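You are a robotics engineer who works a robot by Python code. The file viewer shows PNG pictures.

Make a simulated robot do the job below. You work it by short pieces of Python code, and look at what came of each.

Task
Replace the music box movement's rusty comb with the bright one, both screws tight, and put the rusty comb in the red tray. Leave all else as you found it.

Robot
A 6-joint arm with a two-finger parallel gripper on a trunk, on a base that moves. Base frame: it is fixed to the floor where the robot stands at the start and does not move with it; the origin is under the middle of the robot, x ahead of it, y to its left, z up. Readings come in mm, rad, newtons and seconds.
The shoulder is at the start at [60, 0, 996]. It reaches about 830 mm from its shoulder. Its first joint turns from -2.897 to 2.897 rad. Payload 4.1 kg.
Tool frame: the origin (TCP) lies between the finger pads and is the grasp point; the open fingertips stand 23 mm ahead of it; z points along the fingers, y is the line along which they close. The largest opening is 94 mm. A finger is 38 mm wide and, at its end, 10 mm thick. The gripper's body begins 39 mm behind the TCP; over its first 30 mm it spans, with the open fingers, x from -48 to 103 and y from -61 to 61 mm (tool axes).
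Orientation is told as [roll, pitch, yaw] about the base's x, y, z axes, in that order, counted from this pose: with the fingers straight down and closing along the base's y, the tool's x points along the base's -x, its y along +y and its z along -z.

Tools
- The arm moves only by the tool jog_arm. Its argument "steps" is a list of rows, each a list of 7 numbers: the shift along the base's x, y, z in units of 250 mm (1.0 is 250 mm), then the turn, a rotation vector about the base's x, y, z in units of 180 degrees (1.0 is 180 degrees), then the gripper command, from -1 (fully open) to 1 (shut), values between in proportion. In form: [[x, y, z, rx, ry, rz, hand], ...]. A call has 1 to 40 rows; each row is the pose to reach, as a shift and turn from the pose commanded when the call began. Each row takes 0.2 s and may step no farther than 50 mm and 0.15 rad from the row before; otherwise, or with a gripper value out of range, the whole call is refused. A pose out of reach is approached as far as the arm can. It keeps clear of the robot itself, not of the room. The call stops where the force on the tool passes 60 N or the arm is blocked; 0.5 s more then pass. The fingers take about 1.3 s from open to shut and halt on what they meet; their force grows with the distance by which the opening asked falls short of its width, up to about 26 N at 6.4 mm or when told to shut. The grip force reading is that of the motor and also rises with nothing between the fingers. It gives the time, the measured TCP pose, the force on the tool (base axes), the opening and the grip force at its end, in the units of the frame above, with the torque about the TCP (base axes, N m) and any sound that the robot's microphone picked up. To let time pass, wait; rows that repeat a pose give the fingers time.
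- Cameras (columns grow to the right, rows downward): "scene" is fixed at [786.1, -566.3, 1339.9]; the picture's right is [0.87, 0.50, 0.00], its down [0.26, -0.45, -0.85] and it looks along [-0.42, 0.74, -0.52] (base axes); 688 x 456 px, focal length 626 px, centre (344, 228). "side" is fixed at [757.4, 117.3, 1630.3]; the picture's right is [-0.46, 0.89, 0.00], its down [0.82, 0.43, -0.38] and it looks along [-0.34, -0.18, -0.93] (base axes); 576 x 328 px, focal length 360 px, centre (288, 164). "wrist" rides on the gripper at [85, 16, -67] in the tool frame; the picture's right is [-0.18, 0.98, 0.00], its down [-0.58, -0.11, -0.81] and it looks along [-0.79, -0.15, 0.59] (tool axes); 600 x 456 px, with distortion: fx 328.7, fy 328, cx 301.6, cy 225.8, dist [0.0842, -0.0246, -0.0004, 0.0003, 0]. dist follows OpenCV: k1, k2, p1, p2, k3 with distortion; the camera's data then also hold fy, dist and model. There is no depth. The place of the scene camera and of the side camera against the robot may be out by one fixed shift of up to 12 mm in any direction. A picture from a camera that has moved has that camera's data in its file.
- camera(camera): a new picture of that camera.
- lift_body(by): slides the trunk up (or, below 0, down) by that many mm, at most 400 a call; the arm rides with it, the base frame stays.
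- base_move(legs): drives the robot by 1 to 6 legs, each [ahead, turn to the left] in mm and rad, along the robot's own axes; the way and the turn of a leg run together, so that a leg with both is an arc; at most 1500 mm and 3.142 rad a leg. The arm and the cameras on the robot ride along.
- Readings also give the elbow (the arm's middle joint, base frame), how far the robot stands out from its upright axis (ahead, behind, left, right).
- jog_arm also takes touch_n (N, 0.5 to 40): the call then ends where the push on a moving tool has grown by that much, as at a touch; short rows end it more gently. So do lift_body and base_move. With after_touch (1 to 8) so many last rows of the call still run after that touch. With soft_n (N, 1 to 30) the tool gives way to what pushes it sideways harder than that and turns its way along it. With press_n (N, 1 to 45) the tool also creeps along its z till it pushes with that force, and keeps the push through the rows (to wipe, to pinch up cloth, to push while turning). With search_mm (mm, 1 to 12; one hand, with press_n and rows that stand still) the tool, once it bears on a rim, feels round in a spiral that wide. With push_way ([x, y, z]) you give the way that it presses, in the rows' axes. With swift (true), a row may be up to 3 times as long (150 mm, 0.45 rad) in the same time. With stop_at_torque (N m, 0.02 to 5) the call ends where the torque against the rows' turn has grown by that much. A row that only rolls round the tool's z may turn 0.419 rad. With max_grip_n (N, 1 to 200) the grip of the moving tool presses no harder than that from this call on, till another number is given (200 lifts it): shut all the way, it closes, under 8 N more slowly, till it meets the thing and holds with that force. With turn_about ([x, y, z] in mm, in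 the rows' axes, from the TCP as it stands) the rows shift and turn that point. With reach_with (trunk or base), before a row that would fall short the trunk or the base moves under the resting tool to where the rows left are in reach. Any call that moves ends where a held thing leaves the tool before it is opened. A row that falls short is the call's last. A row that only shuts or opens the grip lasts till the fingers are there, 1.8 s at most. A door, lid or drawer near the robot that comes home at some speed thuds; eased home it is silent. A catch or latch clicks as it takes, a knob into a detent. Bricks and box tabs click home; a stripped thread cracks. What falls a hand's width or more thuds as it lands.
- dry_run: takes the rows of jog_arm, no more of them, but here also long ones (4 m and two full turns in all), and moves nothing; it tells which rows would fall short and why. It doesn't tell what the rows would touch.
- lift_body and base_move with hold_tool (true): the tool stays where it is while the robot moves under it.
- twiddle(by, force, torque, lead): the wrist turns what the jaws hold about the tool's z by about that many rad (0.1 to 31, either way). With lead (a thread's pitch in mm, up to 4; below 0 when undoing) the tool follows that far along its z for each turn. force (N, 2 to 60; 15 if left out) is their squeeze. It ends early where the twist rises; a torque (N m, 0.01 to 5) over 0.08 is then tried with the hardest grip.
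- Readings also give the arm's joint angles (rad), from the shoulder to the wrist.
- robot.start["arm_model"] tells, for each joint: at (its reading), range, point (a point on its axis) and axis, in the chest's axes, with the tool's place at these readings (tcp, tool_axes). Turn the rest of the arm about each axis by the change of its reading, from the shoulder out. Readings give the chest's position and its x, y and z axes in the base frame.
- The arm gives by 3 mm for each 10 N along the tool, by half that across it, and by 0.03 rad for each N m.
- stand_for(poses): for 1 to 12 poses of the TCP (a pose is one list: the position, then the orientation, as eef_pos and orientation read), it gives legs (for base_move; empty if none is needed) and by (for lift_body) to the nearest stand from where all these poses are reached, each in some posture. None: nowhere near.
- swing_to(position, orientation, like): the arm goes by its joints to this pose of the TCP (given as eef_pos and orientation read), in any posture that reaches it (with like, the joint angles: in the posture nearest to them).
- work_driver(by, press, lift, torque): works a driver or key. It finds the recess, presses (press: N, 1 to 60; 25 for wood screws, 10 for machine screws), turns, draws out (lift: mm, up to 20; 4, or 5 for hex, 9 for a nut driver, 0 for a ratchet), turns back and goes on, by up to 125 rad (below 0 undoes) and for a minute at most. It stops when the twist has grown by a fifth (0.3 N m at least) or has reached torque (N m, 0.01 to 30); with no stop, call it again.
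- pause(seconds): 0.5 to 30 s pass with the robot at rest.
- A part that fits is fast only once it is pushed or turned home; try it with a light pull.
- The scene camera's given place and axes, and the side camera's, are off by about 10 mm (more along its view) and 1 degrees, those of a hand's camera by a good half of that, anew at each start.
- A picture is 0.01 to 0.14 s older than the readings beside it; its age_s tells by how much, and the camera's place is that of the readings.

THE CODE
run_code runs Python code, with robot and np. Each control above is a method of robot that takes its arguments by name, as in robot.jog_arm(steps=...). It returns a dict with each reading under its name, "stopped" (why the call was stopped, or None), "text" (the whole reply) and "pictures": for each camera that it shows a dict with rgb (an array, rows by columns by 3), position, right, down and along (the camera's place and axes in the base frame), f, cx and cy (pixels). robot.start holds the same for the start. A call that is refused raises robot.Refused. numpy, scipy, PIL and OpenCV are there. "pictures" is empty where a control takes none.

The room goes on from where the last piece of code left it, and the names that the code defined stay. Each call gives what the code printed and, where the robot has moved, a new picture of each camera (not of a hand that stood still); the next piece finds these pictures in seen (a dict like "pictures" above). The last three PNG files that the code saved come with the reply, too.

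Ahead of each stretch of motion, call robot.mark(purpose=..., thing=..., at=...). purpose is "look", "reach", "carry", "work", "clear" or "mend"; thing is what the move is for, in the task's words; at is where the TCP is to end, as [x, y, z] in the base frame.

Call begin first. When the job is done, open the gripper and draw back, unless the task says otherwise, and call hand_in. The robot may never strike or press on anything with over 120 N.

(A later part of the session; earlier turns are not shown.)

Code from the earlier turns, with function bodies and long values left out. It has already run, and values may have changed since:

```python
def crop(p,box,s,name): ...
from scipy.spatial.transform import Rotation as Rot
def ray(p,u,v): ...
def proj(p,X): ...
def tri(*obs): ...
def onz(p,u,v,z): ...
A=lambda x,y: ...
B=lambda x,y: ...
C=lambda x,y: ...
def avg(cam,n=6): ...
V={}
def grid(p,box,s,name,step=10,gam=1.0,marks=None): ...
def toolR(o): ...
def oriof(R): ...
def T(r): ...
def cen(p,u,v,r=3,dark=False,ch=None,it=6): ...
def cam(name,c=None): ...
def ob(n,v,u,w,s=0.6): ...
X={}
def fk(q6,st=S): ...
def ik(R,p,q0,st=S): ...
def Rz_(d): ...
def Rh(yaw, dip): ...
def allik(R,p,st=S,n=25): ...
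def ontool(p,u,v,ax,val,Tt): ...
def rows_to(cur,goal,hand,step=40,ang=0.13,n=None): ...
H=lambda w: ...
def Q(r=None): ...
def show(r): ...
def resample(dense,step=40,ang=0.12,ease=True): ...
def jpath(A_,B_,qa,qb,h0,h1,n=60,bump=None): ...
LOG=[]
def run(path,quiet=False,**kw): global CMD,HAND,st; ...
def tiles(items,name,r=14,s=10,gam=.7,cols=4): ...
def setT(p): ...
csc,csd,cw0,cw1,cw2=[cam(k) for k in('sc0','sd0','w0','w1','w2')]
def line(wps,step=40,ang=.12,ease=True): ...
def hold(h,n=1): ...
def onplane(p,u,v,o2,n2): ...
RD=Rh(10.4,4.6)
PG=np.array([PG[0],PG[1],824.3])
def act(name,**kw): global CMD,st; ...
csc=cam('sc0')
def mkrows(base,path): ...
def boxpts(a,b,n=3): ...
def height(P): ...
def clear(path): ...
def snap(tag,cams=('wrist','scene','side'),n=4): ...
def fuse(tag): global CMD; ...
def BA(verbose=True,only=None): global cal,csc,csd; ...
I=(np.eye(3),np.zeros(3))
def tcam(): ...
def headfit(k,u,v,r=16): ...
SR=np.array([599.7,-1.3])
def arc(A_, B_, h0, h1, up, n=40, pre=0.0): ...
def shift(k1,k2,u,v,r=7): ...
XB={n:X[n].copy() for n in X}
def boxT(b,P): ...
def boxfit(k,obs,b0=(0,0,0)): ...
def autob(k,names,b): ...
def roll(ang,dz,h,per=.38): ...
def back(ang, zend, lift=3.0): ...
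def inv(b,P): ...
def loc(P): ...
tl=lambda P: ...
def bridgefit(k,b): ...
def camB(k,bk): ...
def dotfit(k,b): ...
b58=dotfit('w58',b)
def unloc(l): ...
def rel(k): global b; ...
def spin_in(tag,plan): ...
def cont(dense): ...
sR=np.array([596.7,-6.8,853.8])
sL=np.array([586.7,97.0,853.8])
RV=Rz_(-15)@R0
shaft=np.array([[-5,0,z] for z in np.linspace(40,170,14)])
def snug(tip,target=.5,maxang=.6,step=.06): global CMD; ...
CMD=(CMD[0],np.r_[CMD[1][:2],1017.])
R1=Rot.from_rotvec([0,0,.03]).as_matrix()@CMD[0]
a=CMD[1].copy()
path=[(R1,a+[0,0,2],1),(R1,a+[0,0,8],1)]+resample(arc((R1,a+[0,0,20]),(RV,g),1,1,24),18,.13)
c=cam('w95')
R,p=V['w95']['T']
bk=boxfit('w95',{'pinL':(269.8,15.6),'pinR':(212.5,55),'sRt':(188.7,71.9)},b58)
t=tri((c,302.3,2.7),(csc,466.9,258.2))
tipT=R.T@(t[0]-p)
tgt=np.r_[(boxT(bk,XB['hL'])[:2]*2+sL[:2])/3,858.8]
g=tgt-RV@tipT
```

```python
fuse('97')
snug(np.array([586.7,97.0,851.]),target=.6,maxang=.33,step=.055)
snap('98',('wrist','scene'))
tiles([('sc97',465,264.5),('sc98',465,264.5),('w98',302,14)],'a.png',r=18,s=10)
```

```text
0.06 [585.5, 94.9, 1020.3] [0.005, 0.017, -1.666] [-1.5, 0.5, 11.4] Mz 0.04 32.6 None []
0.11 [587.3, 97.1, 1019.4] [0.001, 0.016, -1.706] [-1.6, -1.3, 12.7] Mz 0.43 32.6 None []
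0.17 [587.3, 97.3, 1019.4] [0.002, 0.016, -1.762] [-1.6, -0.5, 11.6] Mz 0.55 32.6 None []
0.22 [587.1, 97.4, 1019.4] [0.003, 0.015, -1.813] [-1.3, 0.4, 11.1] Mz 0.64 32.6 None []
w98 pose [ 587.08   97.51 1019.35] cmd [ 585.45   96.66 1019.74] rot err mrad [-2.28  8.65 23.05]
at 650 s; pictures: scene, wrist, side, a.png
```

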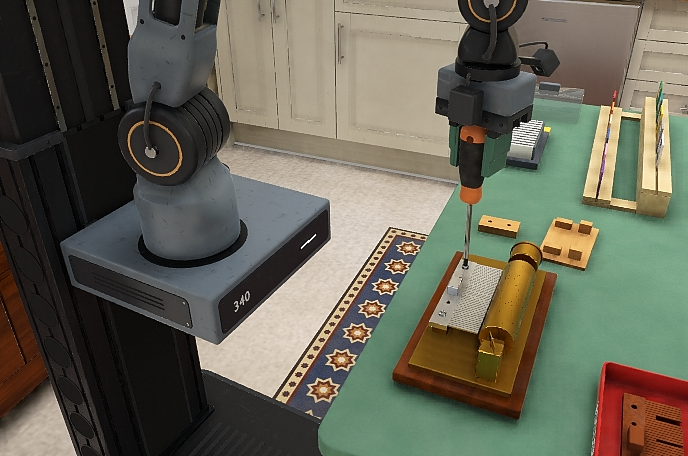

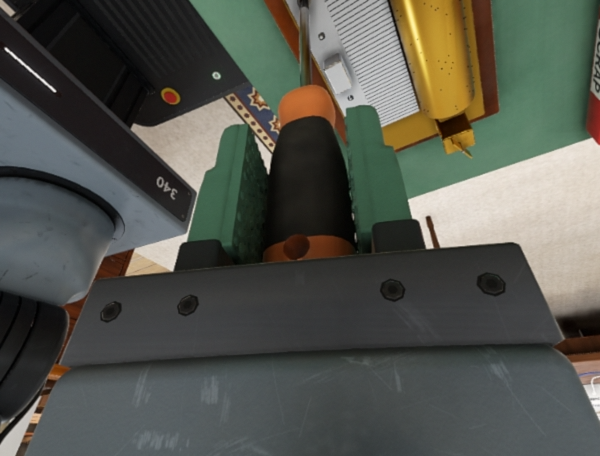

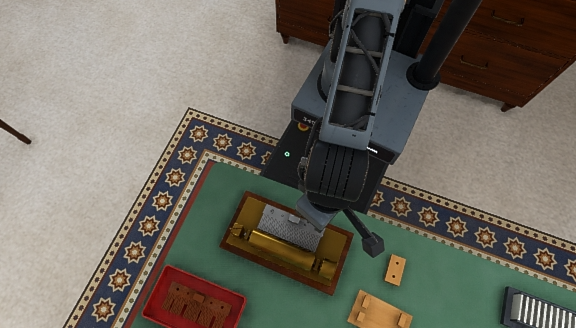

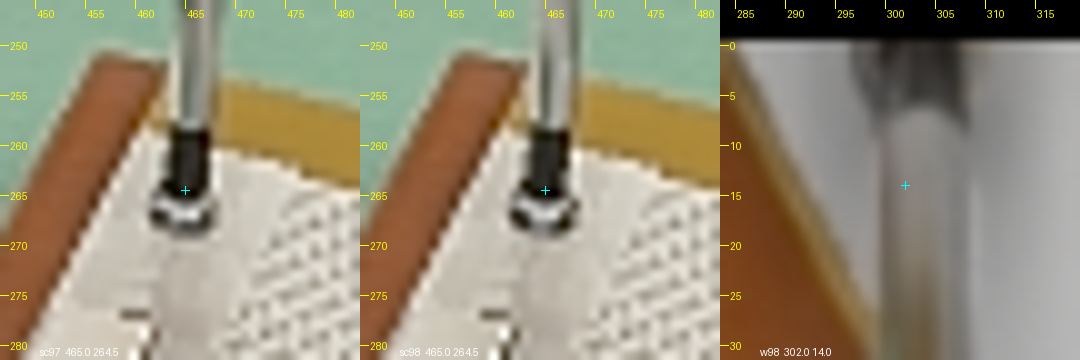

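```python
CMD=(CMD[0],np.r_[CMD[1][:2],1015.4])
R1=Rot.from_rotvec([0,0,.035]).as_matrix()@CMD[0];a=CMD[1].copy()
D=[(R1,a+[0,0,8],1)]+jpath((R1,a+[0,0,50]),(RD,PG+[0,0,48]),Q(),np.array([.75,.7,2.45,2.2,1.5,0]),1,1,bump=[0,-65,68])+[(RD,PG+[-1,0,9],1)]
path=[(R1,a+[0,0,3],1),(R1,a+[0,0,8],1)]+resample(D,32,.12)
cl=np.array([(lambda P:(P[:,2]-height(P)).min())(shaft@R.T+p) for R,p,h in path]).round();print(cl,len(path))
print(np.array([p+R@tipT for R,p,h in path])[::2])
dr=robot.dry_run(steps=mkrows(CMD,path))['text'];print(dr)
if 'every row' in dr and cl[4:-3].min()>14:
    robot.mark(purpose='carry',thing='screwdriver back to the table',at=list(PG))
    r=run(path);snap('99')
```

```text
[ -8.  -3.  13.  38.  59.  80.  80.  84.  91.  99. 110. 120. 131. 115. 113. 112. 108.  80.  78.  74.  68.  59.  47.  32.  68.  49.  26.  -4. -14.] 29
[[ 585.18   94.59  847.39]
 [ 585.18   94.59  868.09]
 [ 560.99   97.23  884.56]
 [ 527.81  108.66  881.19]
 [ 511.28  125.77  891.86]
 [ 514.88  142.82  910.97]
 [ 537.78  153.45  931.98]
 [ 574.93  152.59  949.26]
 [ 619.51  137.46  958.7 ]
 [ 664.32  107.61  957.99]
 [ 702.85   64.56  946.37]
 [ 729.97   11.19  924.33]
 [ 741.84  -48.77  893.  ]
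 [ 736.45 -111.18  854.51]
 [ 735.05 -112.98  814.34]]
every row is in reach
{'stopped': None, 'time_s': 656.6, 'eef_pos': [569.4, -146.1, 833.1], 'orientation': [0.003, 1.489, -2.951], 'ft_force': [-0.4, -0.6, -1.2], 'moment': [-0.02, 0.04, 0.01], 'grip_width': 32.6, 'finger_force': 26.0, 'joint angles': [0.752, 0.819, 0.0, 2.396, 2.208, 1.525, -0.058]}
  >> joints allow a turn about the tool's z of: [2.967, -2.793]
w99 pose [ 569.79 -145.42  833.23] cmd [ 568.18 -145.32  833.3 ] rot err mrad [-0.99  1.51  7.44]
at 657 s; pictures: scene, wrist, side
```

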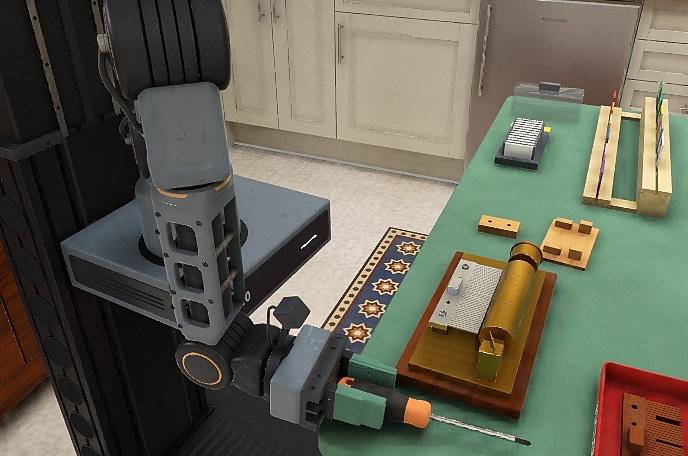

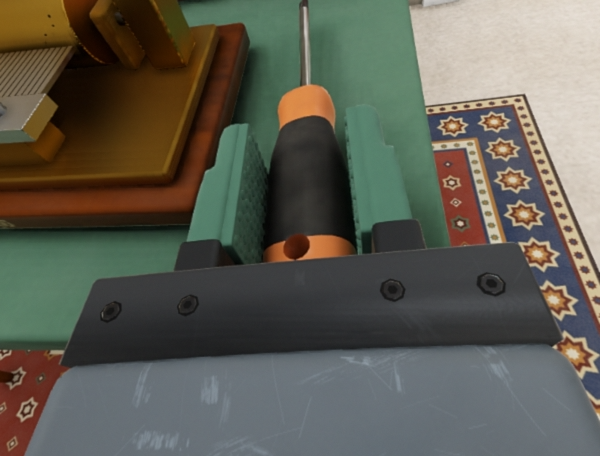

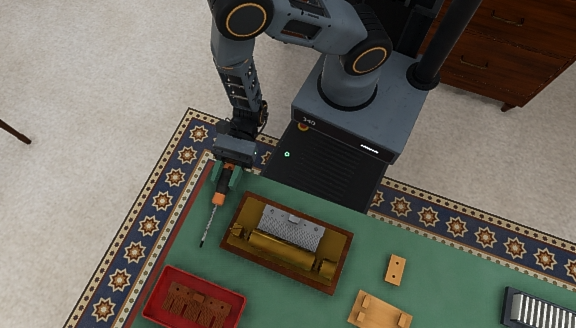

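```python
r=run(line([(CMD[0],CMD[1]+[-.5,0,-9.2],1)],step=1.6,ease=False),touch_n=2.5)
a=CMD[1].copy();R=CMD[0]
g=np.array([545,-230,945.])
robot.mark(purpose='clear',thing='screwdriver',at=list(g))
r=run(hold(H(46)))
path=line([(R,a+[-3,-.5,42],H(46)),(R,a+[-8,-25,75],H(70)),(R,g,-1)],step=22)
dr=robot.dry_run(steps=mkrows(CMD,path))['text'];print(dr)
if 'every row' in dr:
    r=run(path)
snap('100',n=8)
grid(V['sc100'],(320,195,688,456),3.5,'a.png',20,.85)
grid(V['sd100'],(130,150,450,328),4,'b.png',20,.8)
tiles([('sc100',442,312),('sc100',465,265.3),('sc0',446.2,309.6),('sc0',464.9,262.9)],'c.png',r=12,s=12)
print('tray',shift('sc0','sc100',606,364),shift('sd0','sd100',166,267,5),'block',shift('sc0','sc100',478,227),'rest',shift('sc0','sc100',584,268,4))
print('driver tip',tri((csc,528,450.3),(csd,201,247)),shift('sc5','sc100',520,447),X['tip'])
print([l for t in LOG for l in t.split('\n') if any(w in l.lower() for w in('sound','crack','thud','click'))])
```

```text
{'stopped': "stopped in row 6: the force on the tool changed by as much as was asked; the commanded pose now lies on the row's line, as far along as the tool got", 'time_s': 658.5, 'eef_pos': [569.7, -146.4, 826.0], 'orientation': [-0.004, 1.491, -2.956], 'ft_force': [-0.7, 0.5, -0.6], 'moment': [-0.02, 0.04, -0.01], 'grip_width': 32.6, 'finger_force': 26.4, 'joint angles': [0.752, 0.846, 0.0, 2.386, 2.208, 1.534, -0.072]}
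  >> joints allow a turn about the tool's z of: [2.967, -2.793] | stopped in row 6: the force on the tool changed by as much as was asked; the commanded pose now lies on the row's line, as far along as the tool got
{'stopped': None, 'time_s': 659.3, 'eef_pos': [569.0, -144.0, 825.2], 'orientation': [0.004, 1.49, -2.95], 'ft_force': [1.2, 0.4, -0.3], 'moment': [0.02, 0.0, 0.0], 'grip_width': 45.7, 'finger_force': 0.0, 'joint angles': [0.75, 0.848, 0.0, 2.388, 2.21, 1.538, -0.075]}
  >> mean force: [0.06, -0.08, -0.16] | joints allow a turn about the tool's z of: [2.967, -2.793]
every row is in reach
{'stopped': None, 'time_s': 661.5, 'eef_pos': [543.5, -229.0, 944.2], 'orientation': [-0.017, 1.491, -2.968], 'ft_force': [-0.1, -0.1, 0.8], 'moment': [-0.01, 0.01, 0.03], 'grip_width': 92.4, 'finger_force': 0.1, 'joint angles': [1.004, 0.447, 0.0, 2.36, 1.904, 1.365, 0.319]}
  >> joints allow a turn about the tool's z of: [2.618, -3.316]
w100 pose [ 543.26 -228.73  943.95] cmd [ 545. -230.  945.] rot err mrad [0.73 0.34 0.76]
tray [-0.03 -0.03] [ 0.01 -0.02] block [ 0.04 -0.03] rest [-0.66  0.15]
driver tip (array([ 734.88, -113.79,  805.94]), array([0.57, 0.57])) [ 0.93 -0.85] [ 767.26 -109.03  805.02]
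[]
at 662 s; pictures: scene, wrist, side, a.png, b.png, c.png
```

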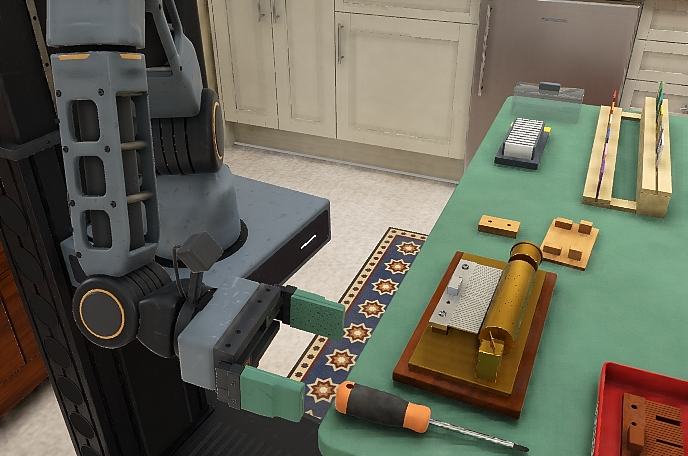

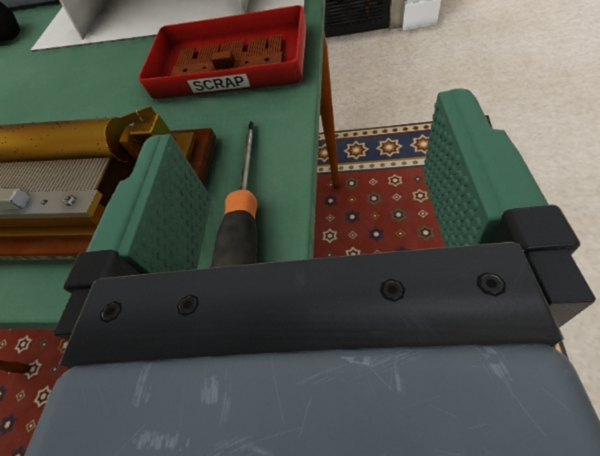

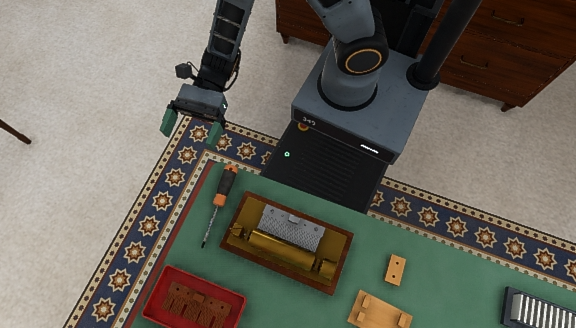

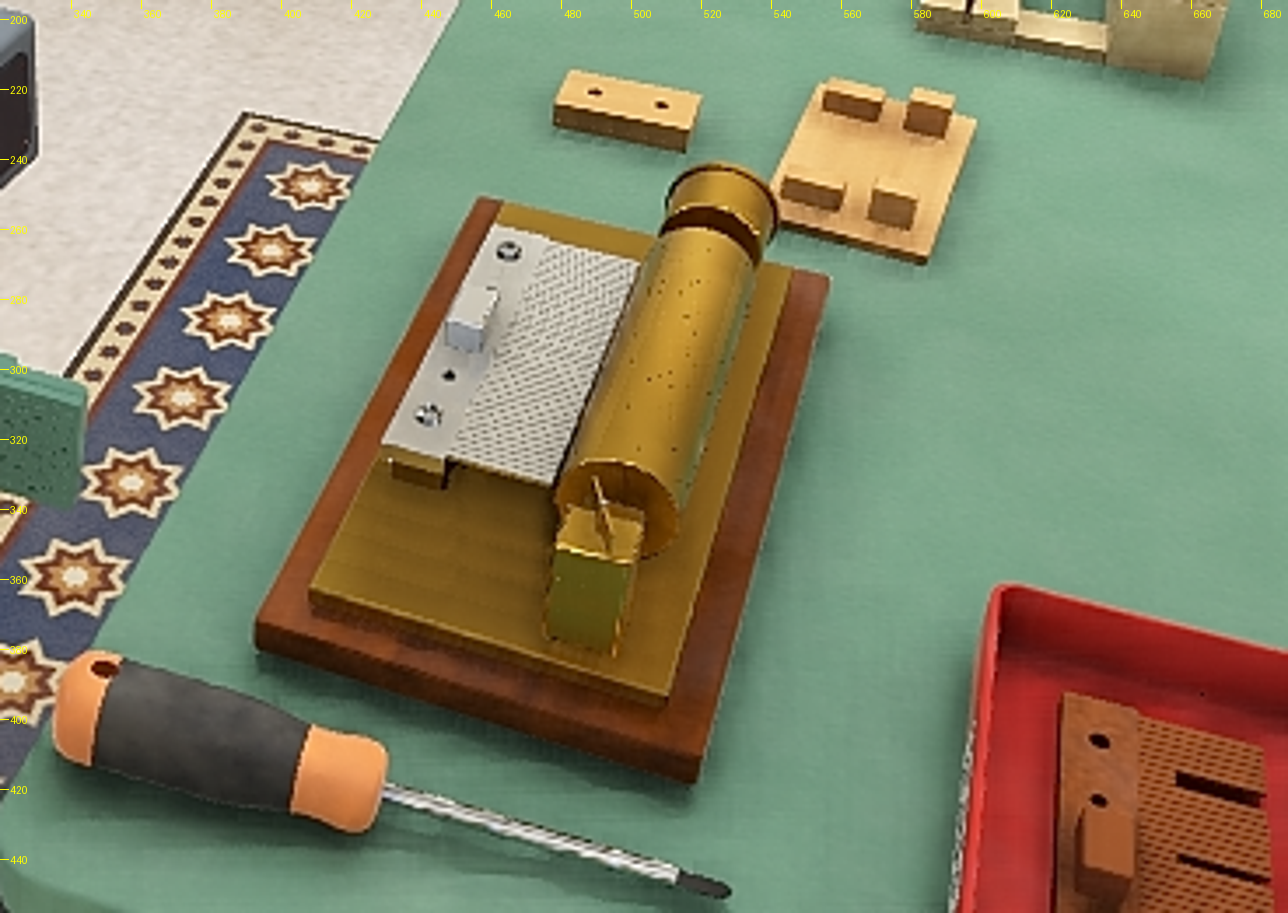

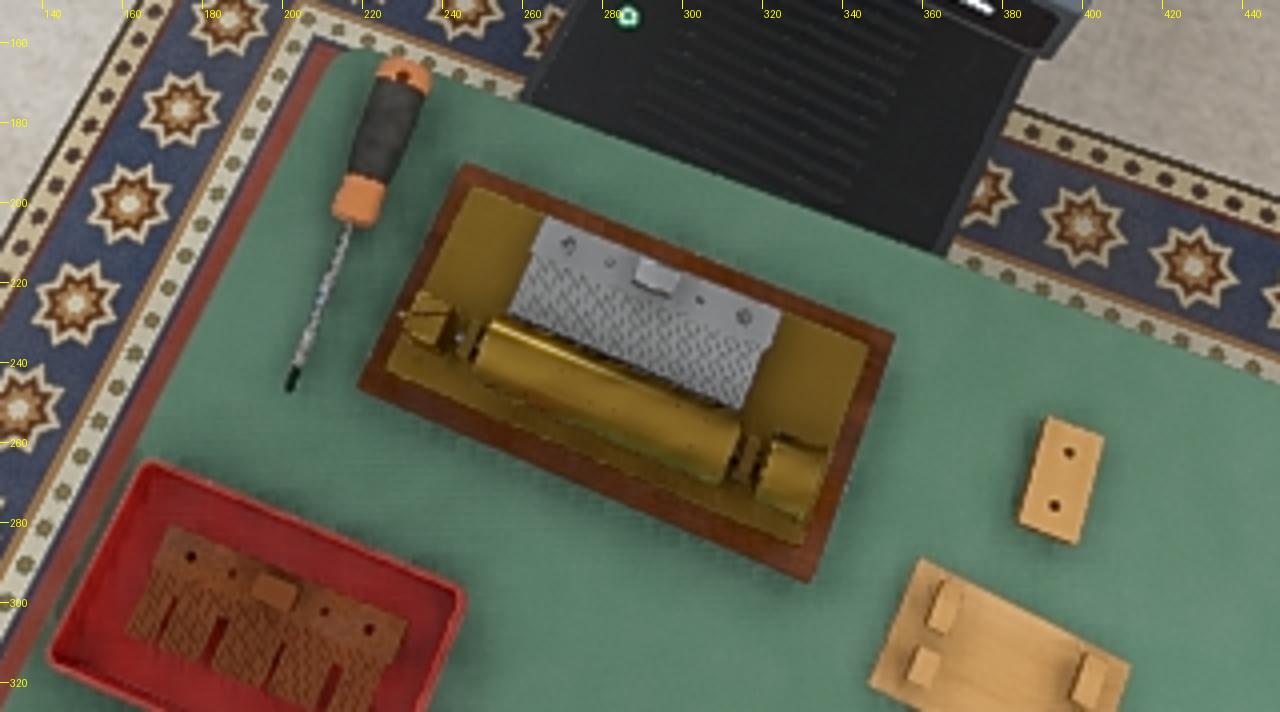

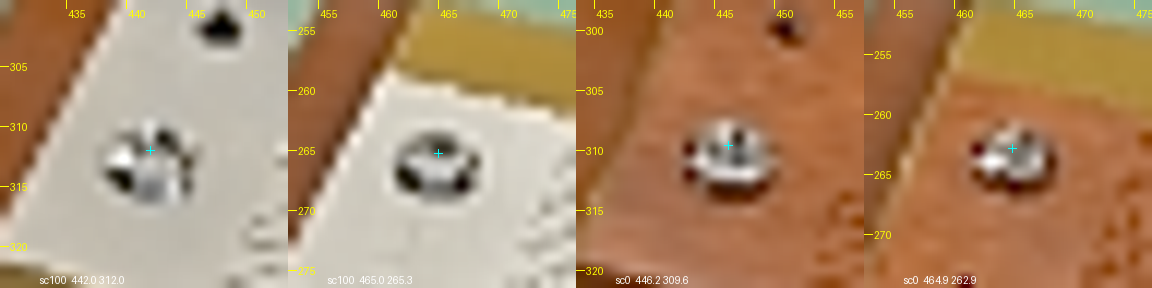

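Request:
hand_in()

```text
Handed in.
```

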